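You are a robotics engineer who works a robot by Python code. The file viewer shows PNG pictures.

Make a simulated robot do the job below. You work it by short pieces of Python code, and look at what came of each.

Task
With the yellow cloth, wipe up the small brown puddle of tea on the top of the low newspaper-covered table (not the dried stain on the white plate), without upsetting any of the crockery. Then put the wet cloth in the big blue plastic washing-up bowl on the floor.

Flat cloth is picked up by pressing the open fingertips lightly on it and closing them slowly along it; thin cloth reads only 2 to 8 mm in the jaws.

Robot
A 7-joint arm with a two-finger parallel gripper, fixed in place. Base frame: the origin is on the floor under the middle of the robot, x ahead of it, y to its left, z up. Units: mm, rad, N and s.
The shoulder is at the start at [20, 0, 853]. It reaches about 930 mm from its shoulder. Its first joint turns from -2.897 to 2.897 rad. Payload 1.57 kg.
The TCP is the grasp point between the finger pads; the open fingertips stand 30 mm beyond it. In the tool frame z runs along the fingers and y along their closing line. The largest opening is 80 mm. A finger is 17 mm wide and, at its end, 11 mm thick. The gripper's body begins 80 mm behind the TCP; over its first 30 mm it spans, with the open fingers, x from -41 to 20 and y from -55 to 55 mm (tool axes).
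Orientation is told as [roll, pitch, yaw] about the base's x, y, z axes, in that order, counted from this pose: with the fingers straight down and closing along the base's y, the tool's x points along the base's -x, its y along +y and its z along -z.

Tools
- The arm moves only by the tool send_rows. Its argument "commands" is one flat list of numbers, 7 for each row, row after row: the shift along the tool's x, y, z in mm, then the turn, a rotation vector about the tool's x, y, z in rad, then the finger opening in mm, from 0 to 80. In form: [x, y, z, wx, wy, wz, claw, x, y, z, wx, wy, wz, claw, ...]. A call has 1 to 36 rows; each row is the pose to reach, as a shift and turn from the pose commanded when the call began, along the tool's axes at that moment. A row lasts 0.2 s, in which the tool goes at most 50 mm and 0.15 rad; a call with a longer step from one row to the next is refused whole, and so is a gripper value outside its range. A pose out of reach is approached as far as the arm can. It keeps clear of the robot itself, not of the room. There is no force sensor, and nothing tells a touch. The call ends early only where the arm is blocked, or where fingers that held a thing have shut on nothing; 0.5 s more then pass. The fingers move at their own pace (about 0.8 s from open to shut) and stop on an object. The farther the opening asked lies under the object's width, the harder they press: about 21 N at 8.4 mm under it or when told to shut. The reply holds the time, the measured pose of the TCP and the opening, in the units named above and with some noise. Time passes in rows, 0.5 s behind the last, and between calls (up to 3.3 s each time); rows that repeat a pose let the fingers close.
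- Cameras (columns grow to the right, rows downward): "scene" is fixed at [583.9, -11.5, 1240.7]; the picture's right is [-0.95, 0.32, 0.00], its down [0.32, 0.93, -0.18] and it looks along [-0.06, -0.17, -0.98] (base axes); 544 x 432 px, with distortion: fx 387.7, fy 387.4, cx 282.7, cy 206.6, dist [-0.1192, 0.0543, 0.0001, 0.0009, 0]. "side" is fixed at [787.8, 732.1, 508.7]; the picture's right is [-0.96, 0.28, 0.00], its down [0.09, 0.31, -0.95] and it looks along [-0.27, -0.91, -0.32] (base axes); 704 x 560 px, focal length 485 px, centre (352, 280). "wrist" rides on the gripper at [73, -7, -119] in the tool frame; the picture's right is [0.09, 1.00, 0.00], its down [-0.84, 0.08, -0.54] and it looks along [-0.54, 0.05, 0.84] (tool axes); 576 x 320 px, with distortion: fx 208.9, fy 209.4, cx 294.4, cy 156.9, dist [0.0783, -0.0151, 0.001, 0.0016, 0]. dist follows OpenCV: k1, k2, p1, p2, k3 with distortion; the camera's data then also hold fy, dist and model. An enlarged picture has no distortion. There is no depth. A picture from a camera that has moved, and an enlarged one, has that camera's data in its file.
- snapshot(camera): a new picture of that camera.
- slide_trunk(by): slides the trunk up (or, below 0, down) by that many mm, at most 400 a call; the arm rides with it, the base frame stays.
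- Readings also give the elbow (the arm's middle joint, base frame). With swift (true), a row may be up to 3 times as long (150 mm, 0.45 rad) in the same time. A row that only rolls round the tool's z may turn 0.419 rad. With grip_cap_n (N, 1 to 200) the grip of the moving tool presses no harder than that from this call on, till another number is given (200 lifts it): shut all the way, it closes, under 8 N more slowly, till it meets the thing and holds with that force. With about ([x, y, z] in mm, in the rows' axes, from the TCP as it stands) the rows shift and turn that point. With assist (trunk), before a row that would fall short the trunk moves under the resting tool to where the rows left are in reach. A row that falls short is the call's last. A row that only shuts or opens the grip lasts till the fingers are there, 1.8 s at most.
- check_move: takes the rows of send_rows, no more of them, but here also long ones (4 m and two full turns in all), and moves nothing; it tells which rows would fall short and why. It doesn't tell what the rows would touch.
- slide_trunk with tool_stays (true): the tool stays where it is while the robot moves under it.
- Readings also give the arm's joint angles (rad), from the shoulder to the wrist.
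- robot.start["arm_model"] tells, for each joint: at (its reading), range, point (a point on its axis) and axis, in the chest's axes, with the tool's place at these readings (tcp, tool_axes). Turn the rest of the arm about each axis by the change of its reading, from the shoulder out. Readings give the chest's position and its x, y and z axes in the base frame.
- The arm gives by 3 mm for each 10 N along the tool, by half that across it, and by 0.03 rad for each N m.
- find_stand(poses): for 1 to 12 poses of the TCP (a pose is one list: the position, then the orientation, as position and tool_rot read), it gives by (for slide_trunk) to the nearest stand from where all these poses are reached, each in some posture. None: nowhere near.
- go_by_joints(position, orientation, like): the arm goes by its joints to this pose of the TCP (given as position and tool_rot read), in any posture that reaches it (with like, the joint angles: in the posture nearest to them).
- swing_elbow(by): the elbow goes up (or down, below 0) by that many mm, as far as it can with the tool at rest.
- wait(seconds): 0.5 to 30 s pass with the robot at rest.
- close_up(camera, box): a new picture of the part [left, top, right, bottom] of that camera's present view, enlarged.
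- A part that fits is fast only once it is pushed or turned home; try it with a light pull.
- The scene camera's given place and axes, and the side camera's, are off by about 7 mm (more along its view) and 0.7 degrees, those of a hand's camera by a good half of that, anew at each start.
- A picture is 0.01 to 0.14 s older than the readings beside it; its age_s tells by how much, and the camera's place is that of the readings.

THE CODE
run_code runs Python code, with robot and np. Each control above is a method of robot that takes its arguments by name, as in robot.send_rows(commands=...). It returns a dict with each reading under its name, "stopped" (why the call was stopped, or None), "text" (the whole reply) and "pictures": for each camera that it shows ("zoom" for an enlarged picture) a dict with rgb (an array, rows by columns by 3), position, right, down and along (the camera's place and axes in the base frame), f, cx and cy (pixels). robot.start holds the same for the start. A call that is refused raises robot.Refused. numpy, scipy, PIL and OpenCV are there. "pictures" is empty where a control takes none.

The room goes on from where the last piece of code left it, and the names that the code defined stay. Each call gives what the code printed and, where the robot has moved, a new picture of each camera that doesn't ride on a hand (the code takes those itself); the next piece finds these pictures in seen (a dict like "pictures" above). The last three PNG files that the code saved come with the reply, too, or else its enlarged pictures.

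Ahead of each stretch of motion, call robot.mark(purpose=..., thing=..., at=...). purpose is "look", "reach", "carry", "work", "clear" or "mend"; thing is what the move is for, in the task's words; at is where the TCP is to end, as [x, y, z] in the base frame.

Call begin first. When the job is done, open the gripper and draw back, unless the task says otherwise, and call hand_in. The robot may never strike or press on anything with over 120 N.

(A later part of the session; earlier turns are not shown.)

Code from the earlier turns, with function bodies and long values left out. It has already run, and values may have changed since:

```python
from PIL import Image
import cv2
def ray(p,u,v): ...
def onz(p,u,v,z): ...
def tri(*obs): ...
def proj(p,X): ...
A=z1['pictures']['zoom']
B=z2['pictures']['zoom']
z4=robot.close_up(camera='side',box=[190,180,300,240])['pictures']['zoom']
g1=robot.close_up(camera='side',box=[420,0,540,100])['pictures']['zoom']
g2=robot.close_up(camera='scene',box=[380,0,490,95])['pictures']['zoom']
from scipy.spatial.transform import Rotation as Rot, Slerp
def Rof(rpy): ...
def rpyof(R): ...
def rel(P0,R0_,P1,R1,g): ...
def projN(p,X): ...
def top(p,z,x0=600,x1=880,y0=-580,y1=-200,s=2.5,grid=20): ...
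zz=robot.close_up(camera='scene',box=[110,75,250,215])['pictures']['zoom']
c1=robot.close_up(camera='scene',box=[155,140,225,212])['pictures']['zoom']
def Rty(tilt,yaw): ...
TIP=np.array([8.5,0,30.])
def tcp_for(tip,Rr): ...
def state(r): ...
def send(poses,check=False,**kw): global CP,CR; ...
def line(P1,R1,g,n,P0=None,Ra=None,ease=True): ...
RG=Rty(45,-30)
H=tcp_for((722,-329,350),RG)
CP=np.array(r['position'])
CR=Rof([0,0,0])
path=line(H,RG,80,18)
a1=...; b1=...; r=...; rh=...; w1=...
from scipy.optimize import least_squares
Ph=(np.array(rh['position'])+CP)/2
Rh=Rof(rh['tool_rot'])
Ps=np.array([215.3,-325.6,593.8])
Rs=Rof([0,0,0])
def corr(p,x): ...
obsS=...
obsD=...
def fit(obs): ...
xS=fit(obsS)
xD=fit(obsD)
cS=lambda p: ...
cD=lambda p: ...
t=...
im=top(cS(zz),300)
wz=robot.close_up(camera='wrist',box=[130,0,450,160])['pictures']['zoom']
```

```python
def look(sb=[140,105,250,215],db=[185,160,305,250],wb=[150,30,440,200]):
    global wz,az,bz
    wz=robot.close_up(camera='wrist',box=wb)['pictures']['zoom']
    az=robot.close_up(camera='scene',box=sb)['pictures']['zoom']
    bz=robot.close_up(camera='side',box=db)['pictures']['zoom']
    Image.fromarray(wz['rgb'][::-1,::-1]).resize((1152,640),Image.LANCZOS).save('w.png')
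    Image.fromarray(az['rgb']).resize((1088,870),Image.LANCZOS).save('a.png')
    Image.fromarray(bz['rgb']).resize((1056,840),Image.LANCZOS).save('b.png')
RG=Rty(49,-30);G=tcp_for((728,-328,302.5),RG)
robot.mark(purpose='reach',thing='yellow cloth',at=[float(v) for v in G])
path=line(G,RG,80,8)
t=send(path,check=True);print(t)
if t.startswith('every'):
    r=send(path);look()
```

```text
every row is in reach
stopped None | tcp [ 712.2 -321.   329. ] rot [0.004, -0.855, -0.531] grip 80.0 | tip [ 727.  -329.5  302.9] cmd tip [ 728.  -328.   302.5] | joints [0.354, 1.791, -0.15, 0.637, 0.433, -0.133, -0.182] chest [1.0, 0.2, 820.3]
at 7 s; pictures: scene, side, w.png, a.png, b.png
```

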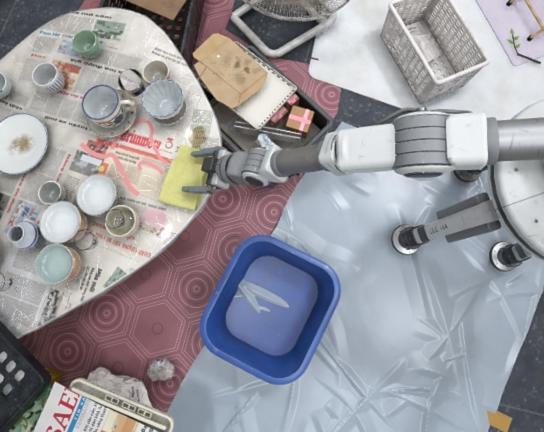

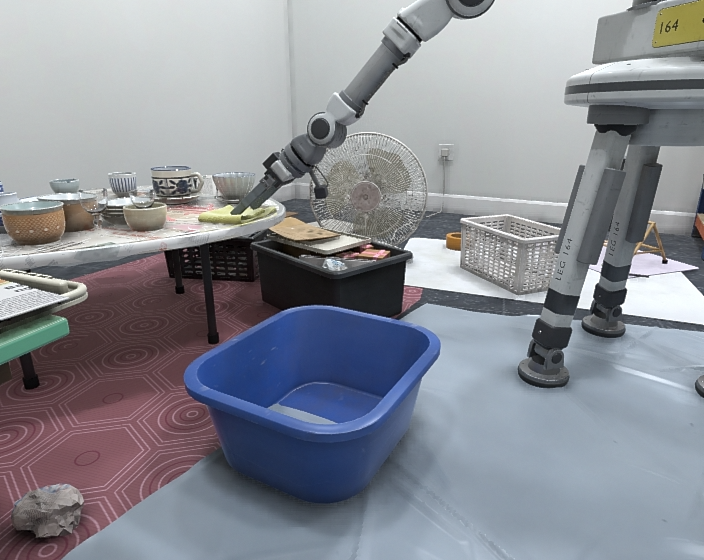

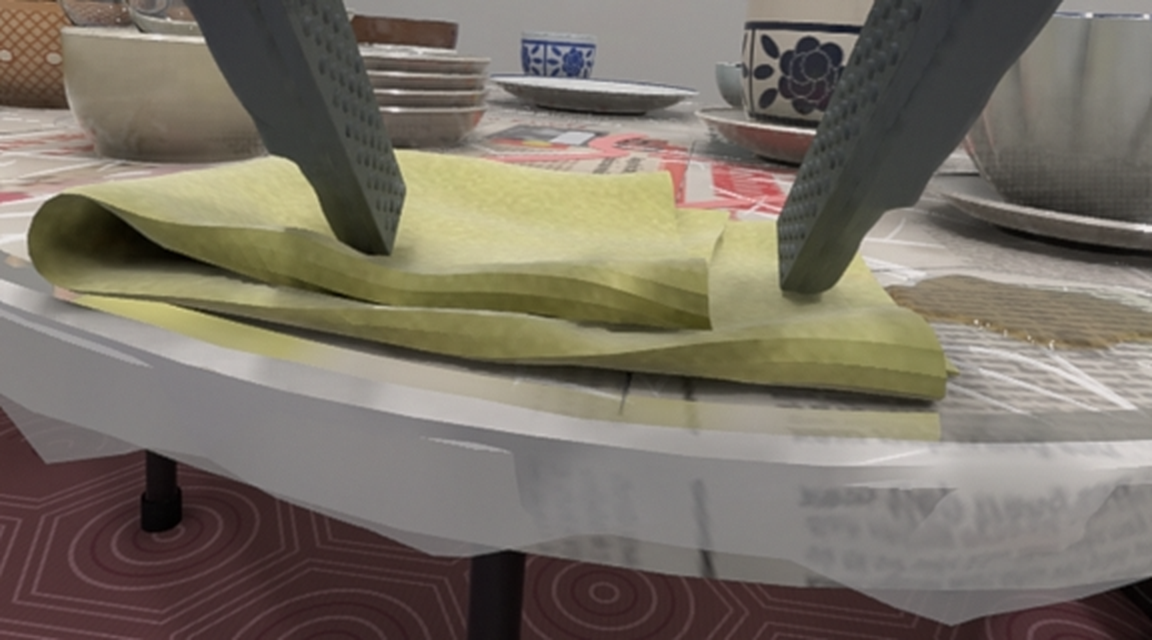

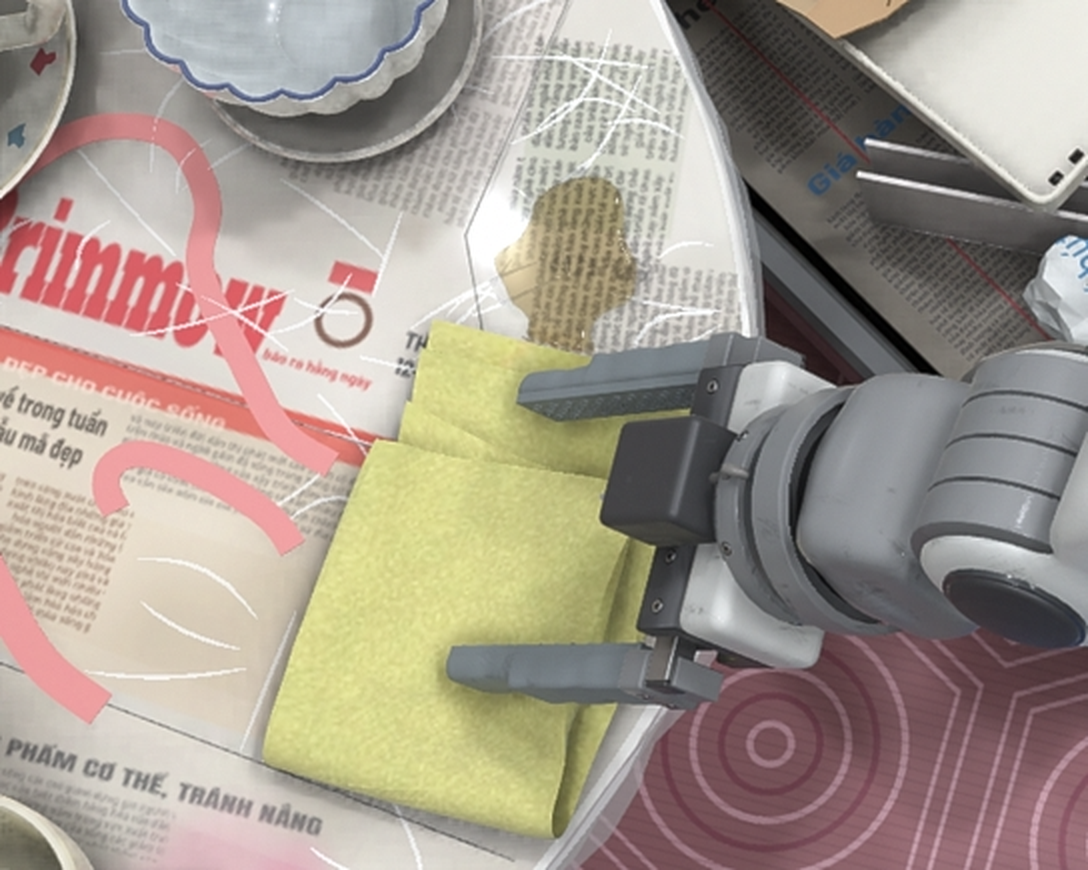

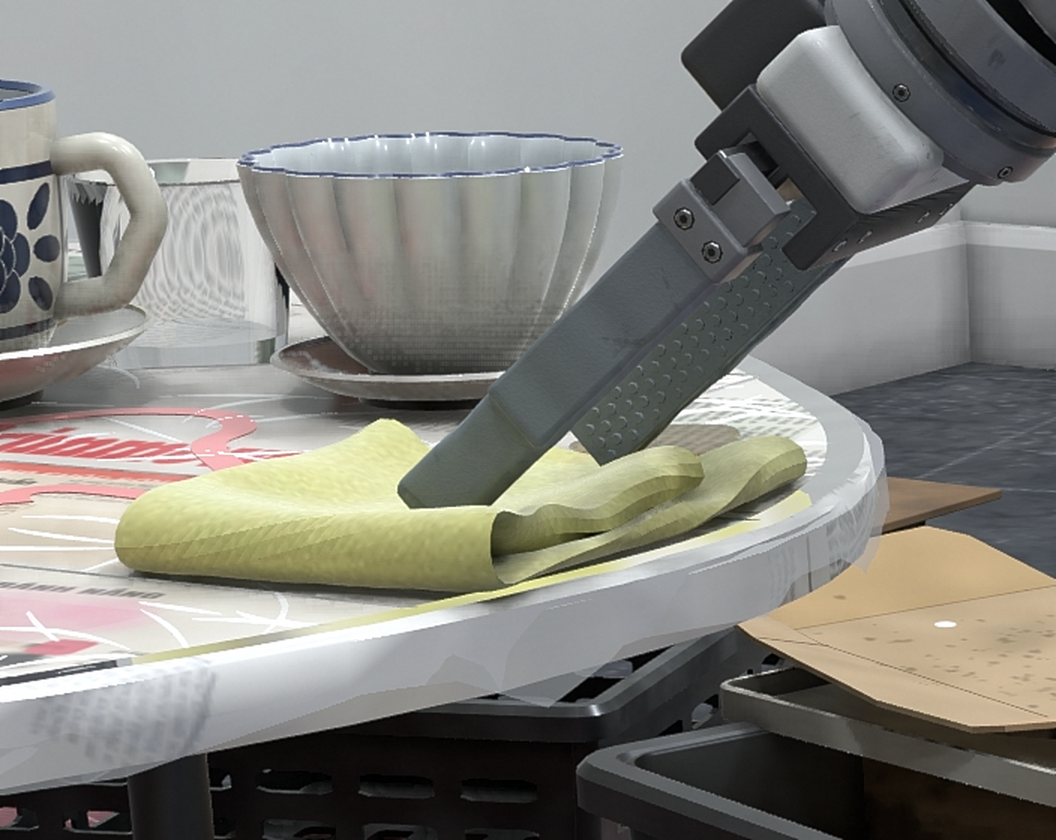

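```python
G=tcp_for((728,-328,299),RG)
robot.mark(purpose='reach',thing='yellow cloth',at=[float(v) for v in G])
path=line(G,RG,80,2)+[(G,RG,g) for g in (74,68,62,56,50,44,38,32,26,20,14,0)]
r=send(path);look()
```

```text
stopped None | tcp [ 713.5 -321.   328.6] rot [0.0, -0.86, -0.519] grip 7.4 | tip [ 728.4 -329.5  302.6] cmd tip [ 728. -328.  299.] | joints [0.356, 1.805, -0.154, 0.611, 0.433, -0.127, -0.183] chest [0.9, 0.3, 820.3]
at 17 s; pictures: scene, side, w.png, a.png, b.png
```

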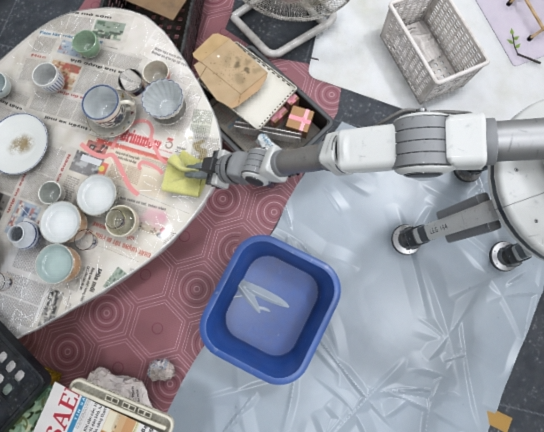

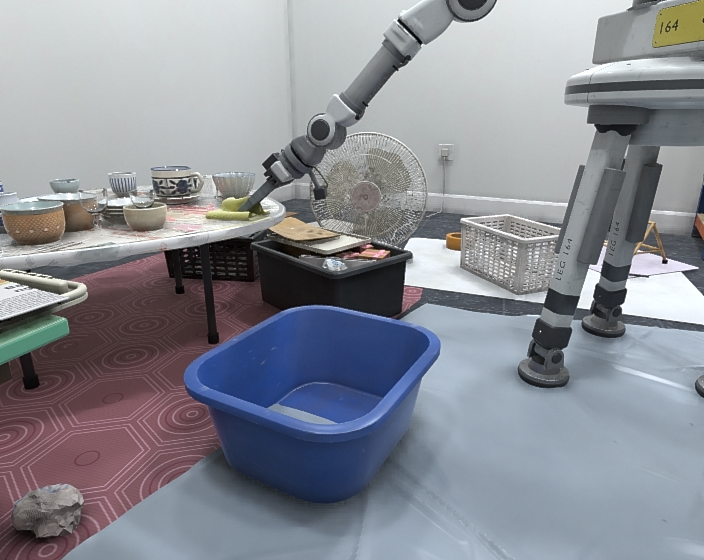

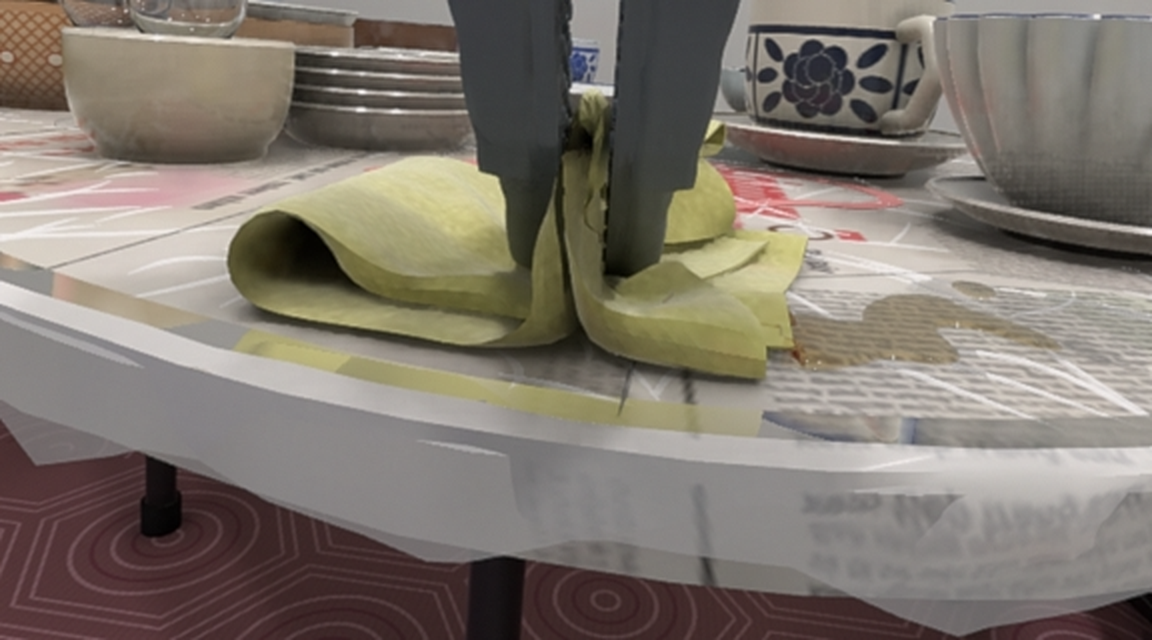

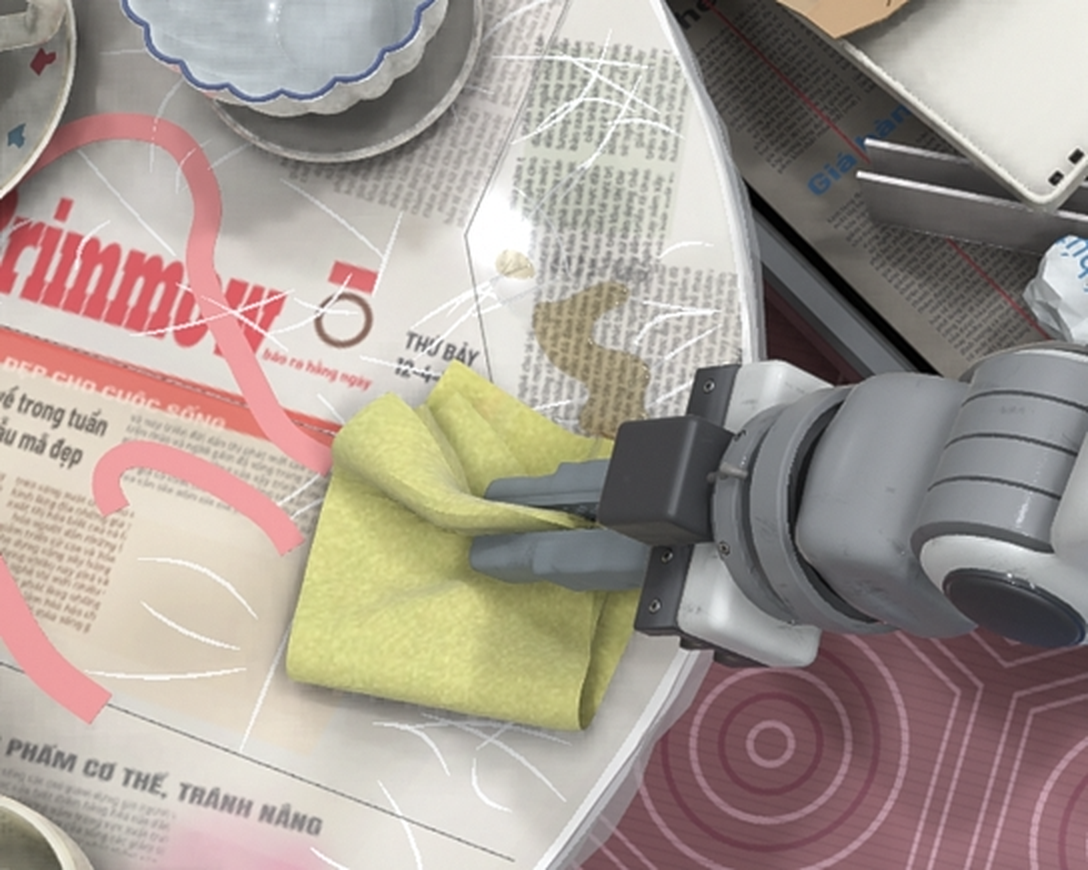

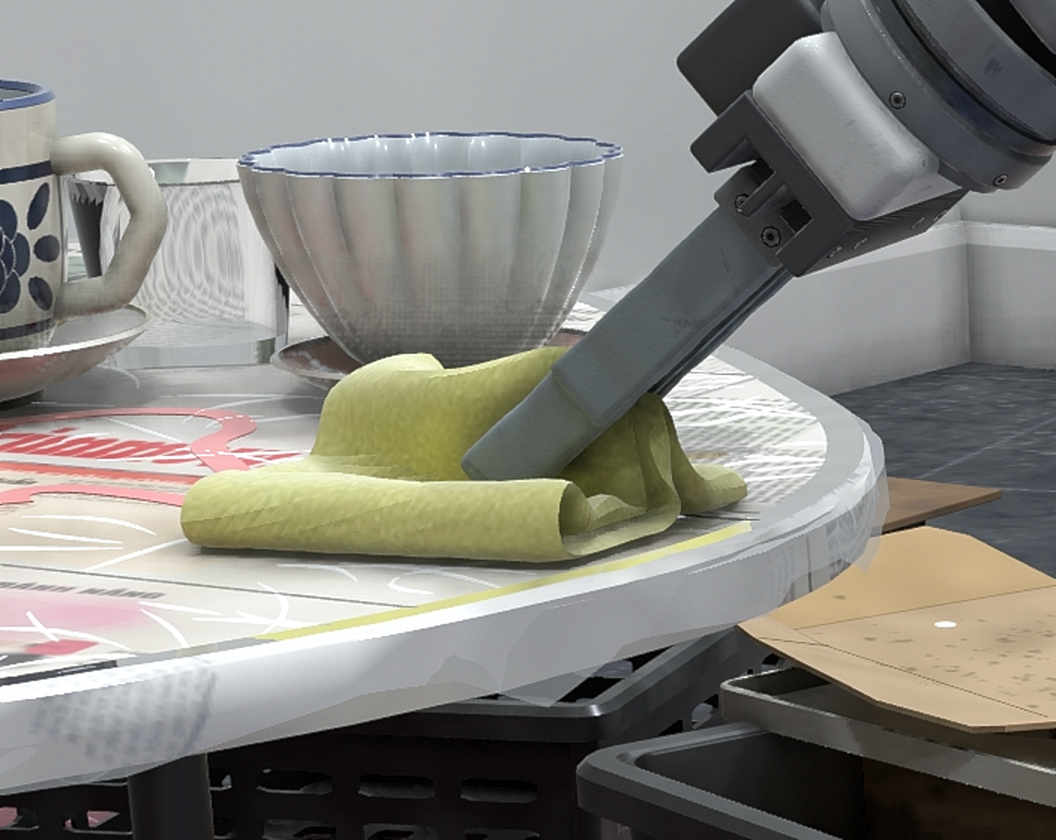

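```python
Image.fromarray(top(cS(az),301)).save('top.png')
from scipy.interpolate import PchipInterpolator,CubicSpline
def tippath(wps,n,g=0,ease=True):
    W=np.array(wps,float);s=np.r_[0,np.cumsum(np.linalg.norm(np.diff(W[:,:3],axis=0),axis=1))];s/=s[-1]
    f=PchipInterpolator(s,W);out=[]
    v=np.minimum(1,np.minimum(np.arange(n)+1,n-np.arange(n))/3) if ease else np.ones(n)
    for t in np.cumsum(v)/v.sum():
        q=f(min(t,1));Rr=Rty(q[3],q[4]);out.append((tcp_for(q[:3],Rr),Rr,g))
    return out
path=tippath([(728,-328,299,49,-30),(721,-336,301,49.3,-30),(700,-372,301,51,-30),(688,-422,301,53,-30)],26)
print(send(path,check=True))
print([np.linalg.norm(p-225*r[:,2]-[21,0,820.3]).round() for p,r,g in path])
```

```text
every row is in reach
[np.float64(687.0), np.float64(686.0), np.float64(684.0), np.float64(683.0), np.float64(682.0), np.float64(682.0), np.float64(681.0), np.float64(680.0), np.float64(680.0), np.float64(680.0), np.float64(679.0), np.float64(679.0), np.float64(680.0), np.float64(680.0), np.float64(681.0), np.float64(681.0), np.float64(682.0), np.float64(683.0), np.float64(684.0), np.float64(685.0), np.float64(686.0), np.float64(687.0), np.float64(688.0), np.float64(690.0), np.float64(691.0), np.float64(691.0)]
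at 17 s; pictures: scene, side, top.png
```

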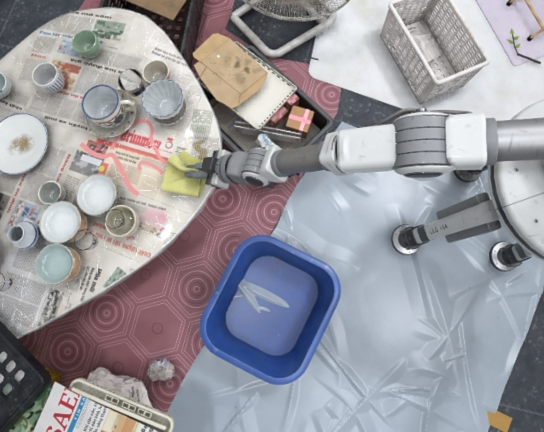

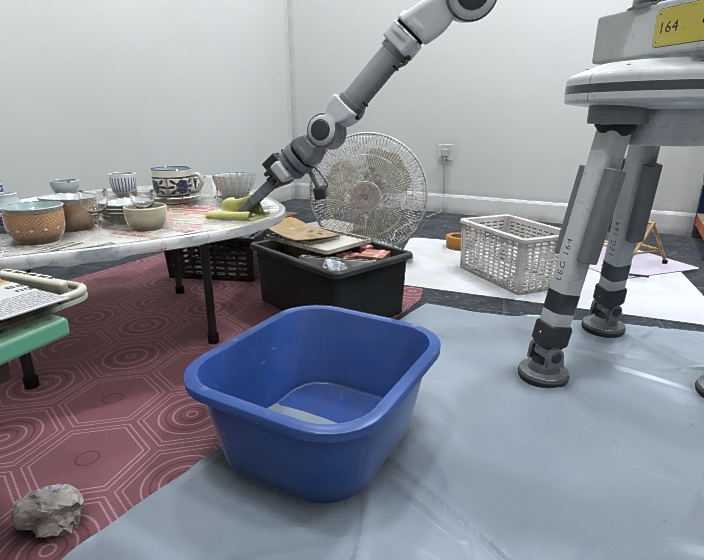

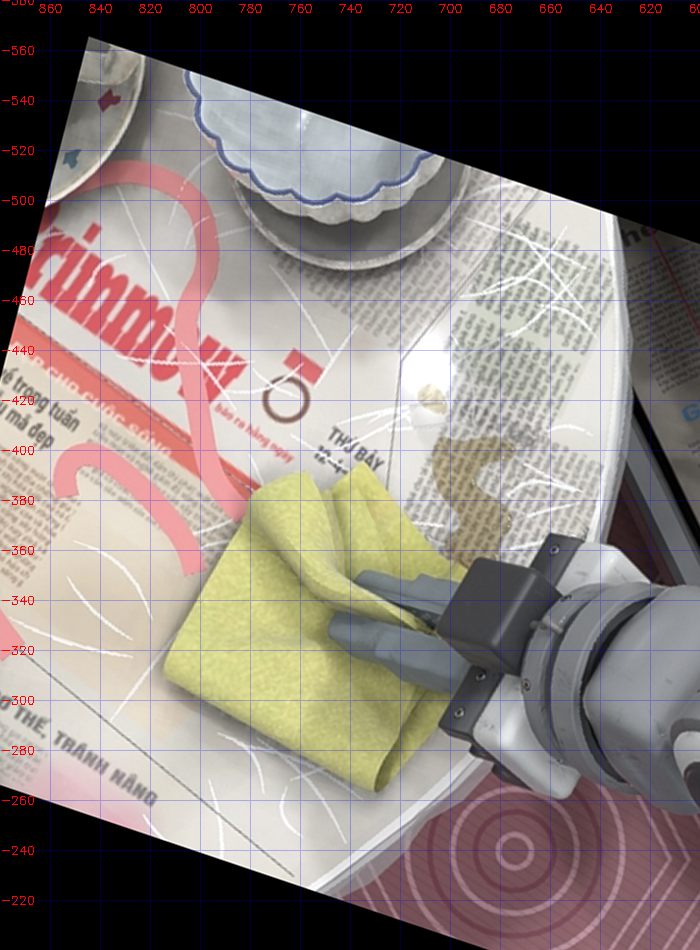

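```python
path=tippath([(728,-328,299,49,-30),(721,-335,301,49.3,-30),(697,-368,301,50.5,-30),(688,-408,301,52,-30)],22)
robot.mark(purpose='work',thing='puddle of tea',at=[float(v) for v in path[-1][0]])
r=send(path);look()
```

```text
stopped None | tcp [ 671.9 -399.1  327.7] rot [0.009, -0.905, -0.528] grip 7.1 | tip [ 687.9 -408.1  302.5] cmd tip [ 688. -408.  301.] | joints [0.616, 1.805, 0.162, 0.644, -0.045, -0.204, -0.157] chest [1.0, 0.3, 820.3]
at 22 s; pictures: scene, side, w.png, a.png, b.png
```

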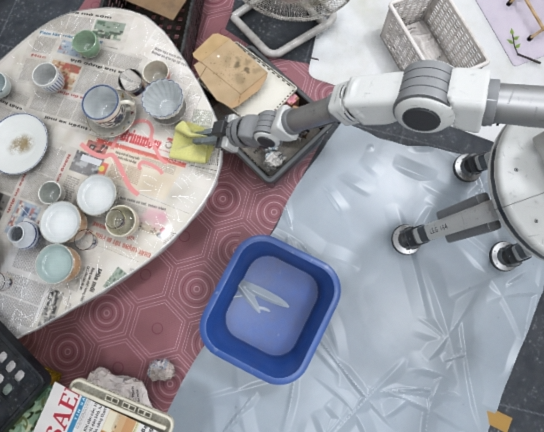

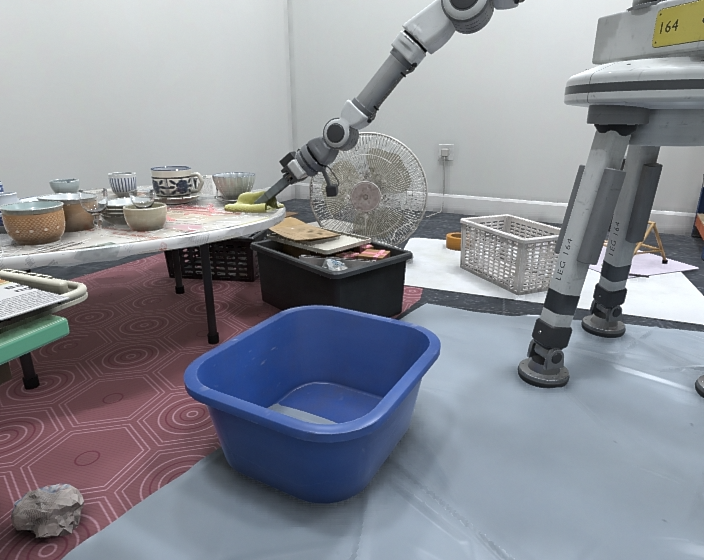

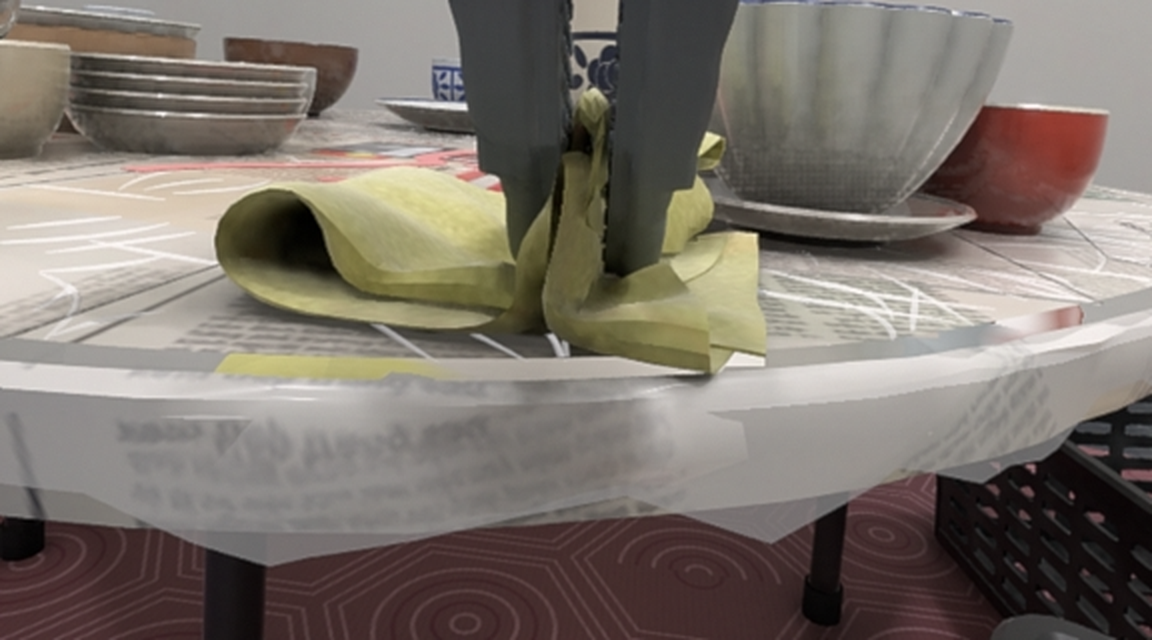

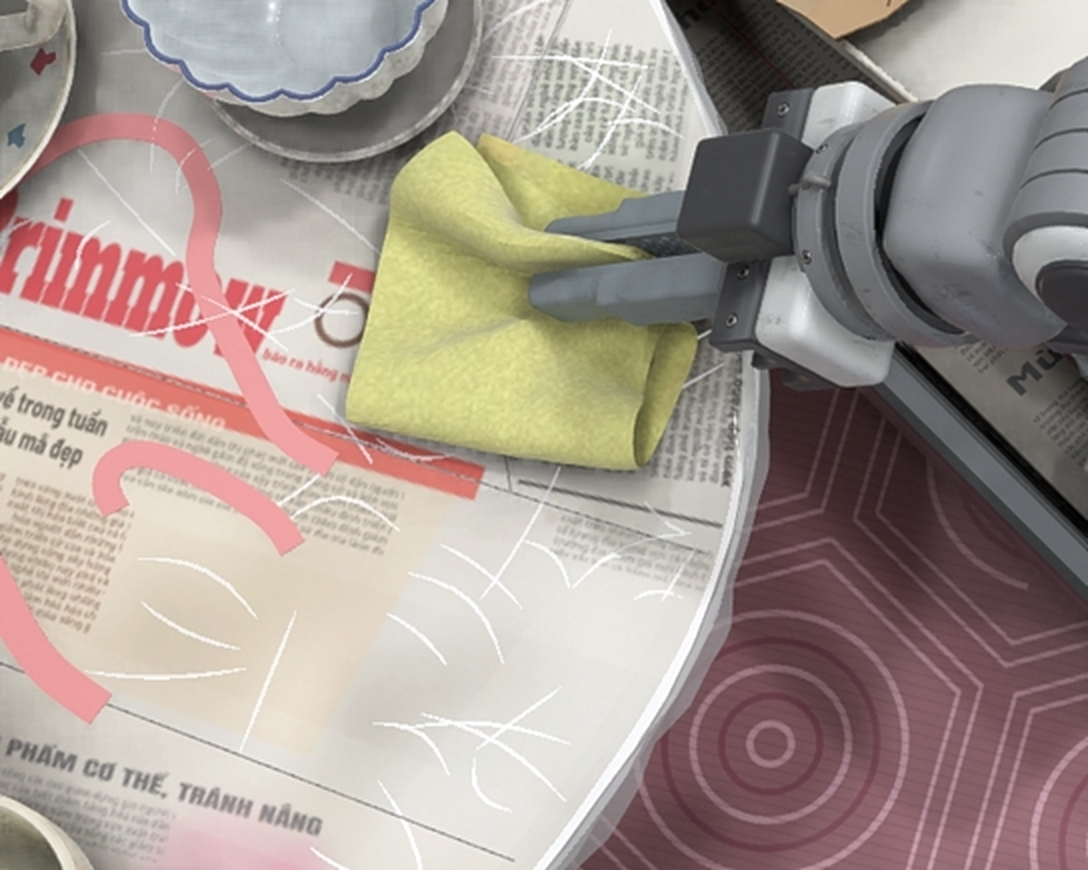

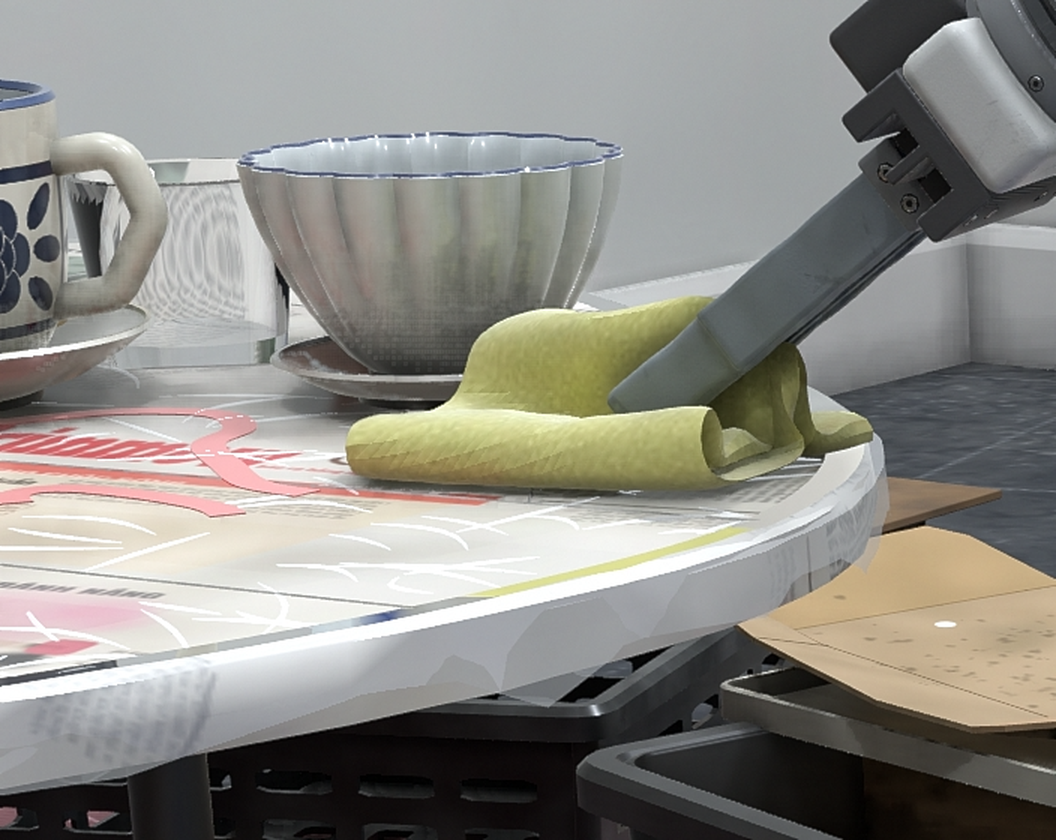

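```python
path=tippath([(688,-408,301,52,-30),(697,-398,301,52,-30),(698,-365,301,50.5,-30),(718,-315,301,49,-30)],18)
robot.mark(purpose='work',thing='puddle of tea',at=[float(v) for v in path[-1][0]])
t=send(path,check=True);print(t)
if t.startswith('every'):
    r=send(path);look(wb=[90,40,380,210])
```

```text
every row is in reach
stopped None | tcp [ 702.5 -307.6  328.6] rot [-0.001, -0.861, -0.527] grip 7.0 | tip [ 717.4 -316.3  302.6] cmd tip [ 718. -315.  301.] | joints [0.356, 1.737, -0.086, 0.77, 0.38, -0.227, -0.187] chest [0.9, 0.3, 820.3]
at 26 s; pictures: scene, side, w.png, a.png, b.png
```

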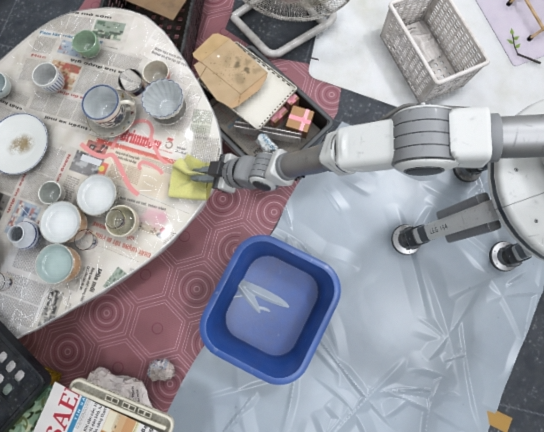

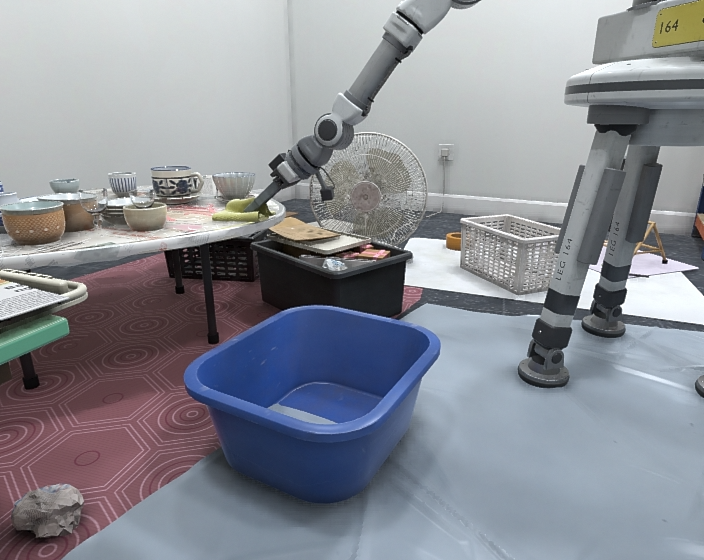

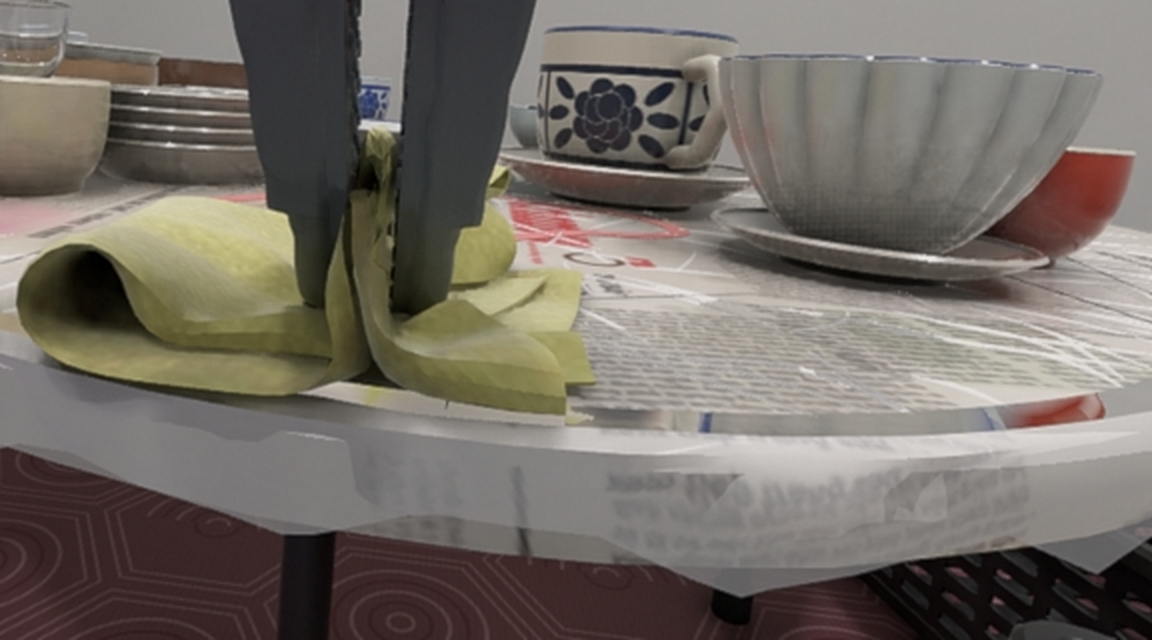

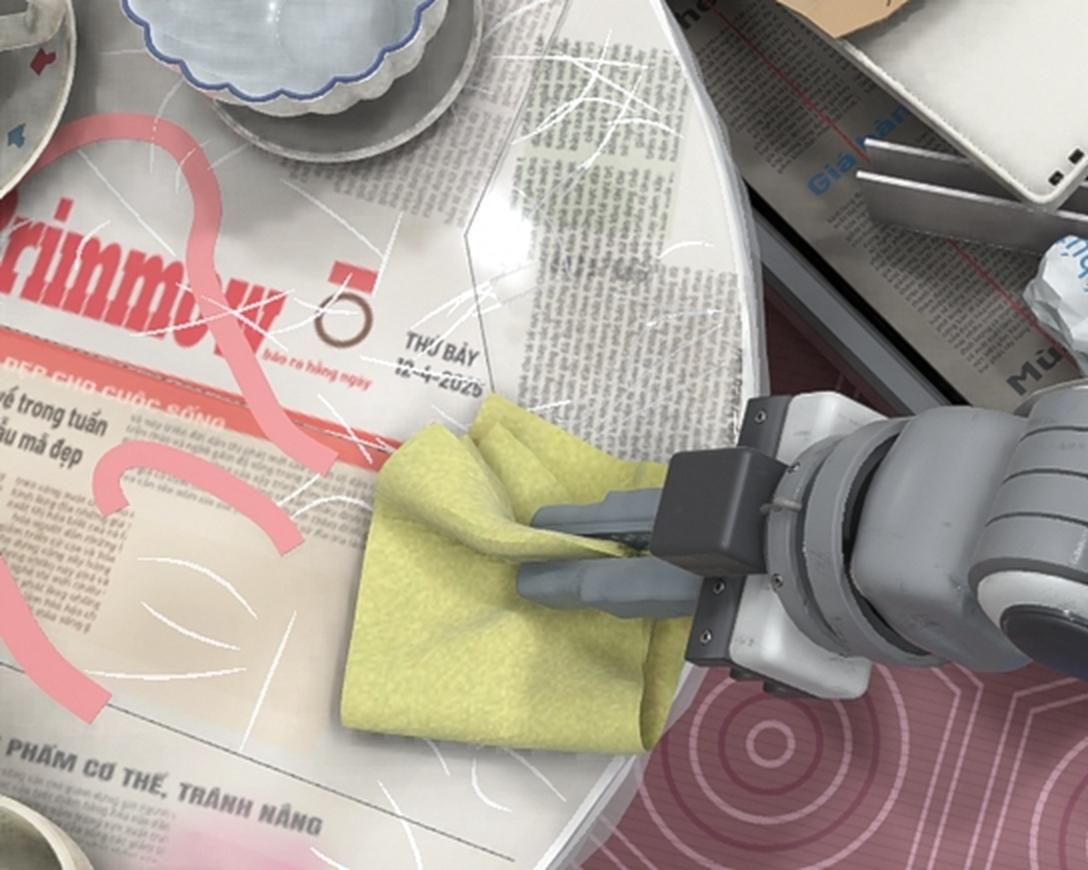

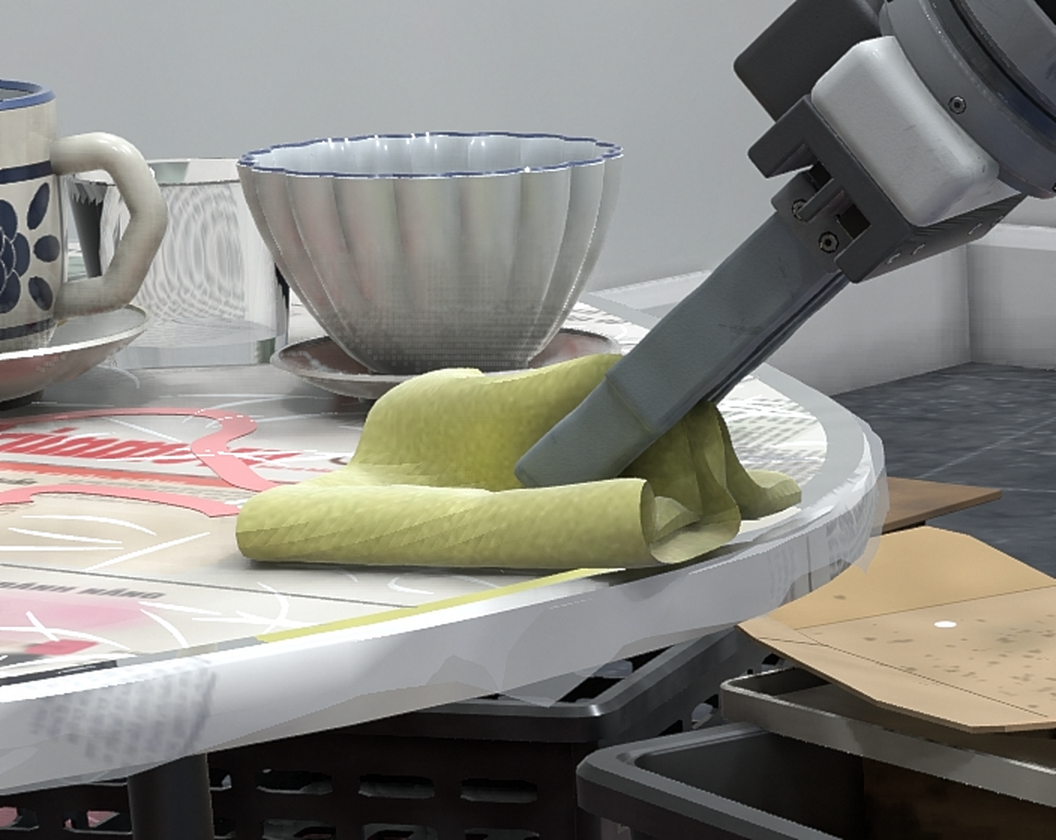

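```python
ba=robot.close_up(camera='scene',box=[185,225,355,395])['pictures']['zoom']
bb=robot.close_up(camera='side',box=[170,290,455,510])['pictures']['zoom']
def bluec(p):
    im=p['rgb'].astype(int);m=((im[...,2]-im[...,0]>45)&(im[...,2]-im[...,1]>30)).astype(np.uint8)
    c=max(cv2.findContours(m,cv2.RETR_EXTERNAL,cv2.CHAIN_APPROX_NONE)[0],key=cv2.contourArea)
    return c[::8,0]
c=bluec(ba);im=bb['rgb'].copy()
for z,col in((140,(255,0,0)),(160,(0,255,0))):
    rim=np.array([onz(cS(ba),u,v,z) for u,v in c]);print(z,rim.mean(0),rim.min(0),rim.max(0))
    for u,v in projN(cD(bb),rim):cv2.circle(im,(int(u),int(v)),2,col,-1)
Image.fromarray(im).save('b.png')
Image.fromarray(top(cS(ba),150,400,900,-180,300,1.6,40)).save('top.png')
carry=tippath([(718,-315,301,49,-30),(714,-306,350,48,-29),(695,-240,390,46,-22),(660,-70,365,41,-7),(632,52,270,35,5)],20)
RB=Rty(33,5);low=line(tcp_for((622,58,98),RB),RB,0,8,P0=carry[-1][0],Ra=carry[-1][1])
print(send(carry+low,check=True),np.linalg.norm(low[-1][0]-225*RB[:,2]-[21,0,820.3]),'camera',low[-1][0]+RB@[80,-7,-130])
```

```text
140 [656.2  62.6 140. ] [ 447.9 -146.8  140. ] [862.1 267.9 140. ]
160 [654.9  61.2 160. ] [ 450.5 -144.3  160. ] [857.2 262.7 160. ]
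would fall short: row 28 (row 28: joint 2 at its end (1 is at the shoulder); short by 8.0 mm and 0.0 rad; no clear posture reaches the last pose from here; with assist the robot looks for a place from which the rows are in reach) 690.3986185030092 camera [476.1  38.2 193.2]
at 26 s; pictures: scene, side, b.png, top.png
```

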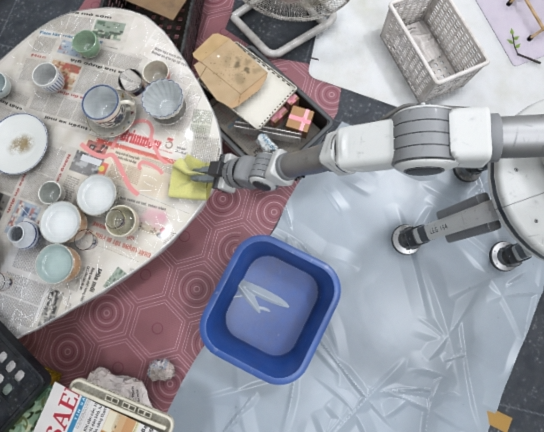

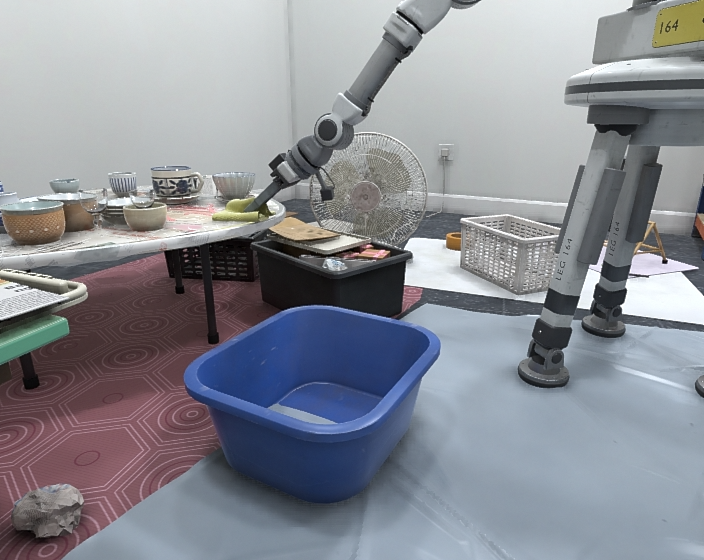

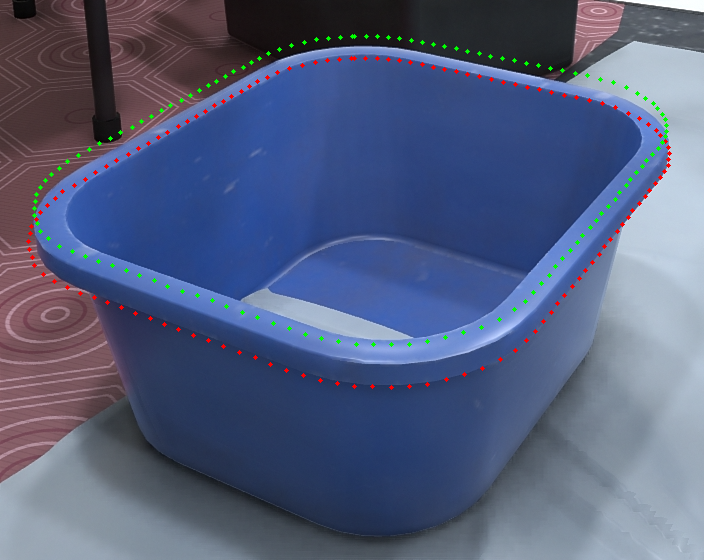

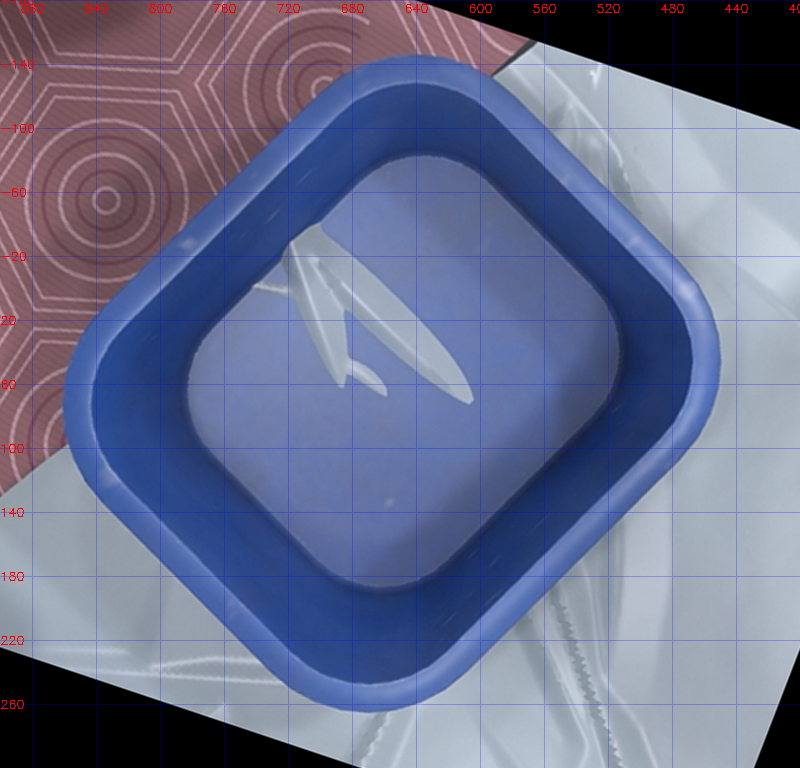

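```python
robot.mark(purpose='carry',thing='yellow cloth',at=[float(v) for v in carry[-1][0]])
r=send(carry);look(sb=[145,110,245,215],db=[180,160,460,400],wb=[100,0,480,210])
```

```text
stopped None | tcp [619.1  50.5 298.3] rot [-0.001, -0.614, 0.087] grip 7.0 | tip [629.4  51.4 268.9] cmd tip [632.  52. 270.] | joints [0.026, 1.524, 0.145, 1.391, 0.152, -0.387, -0.311] chest [0.6, -0.5, 819.1]
at 31 s; pictures: scene, side, w.png, a.png, b.png
```

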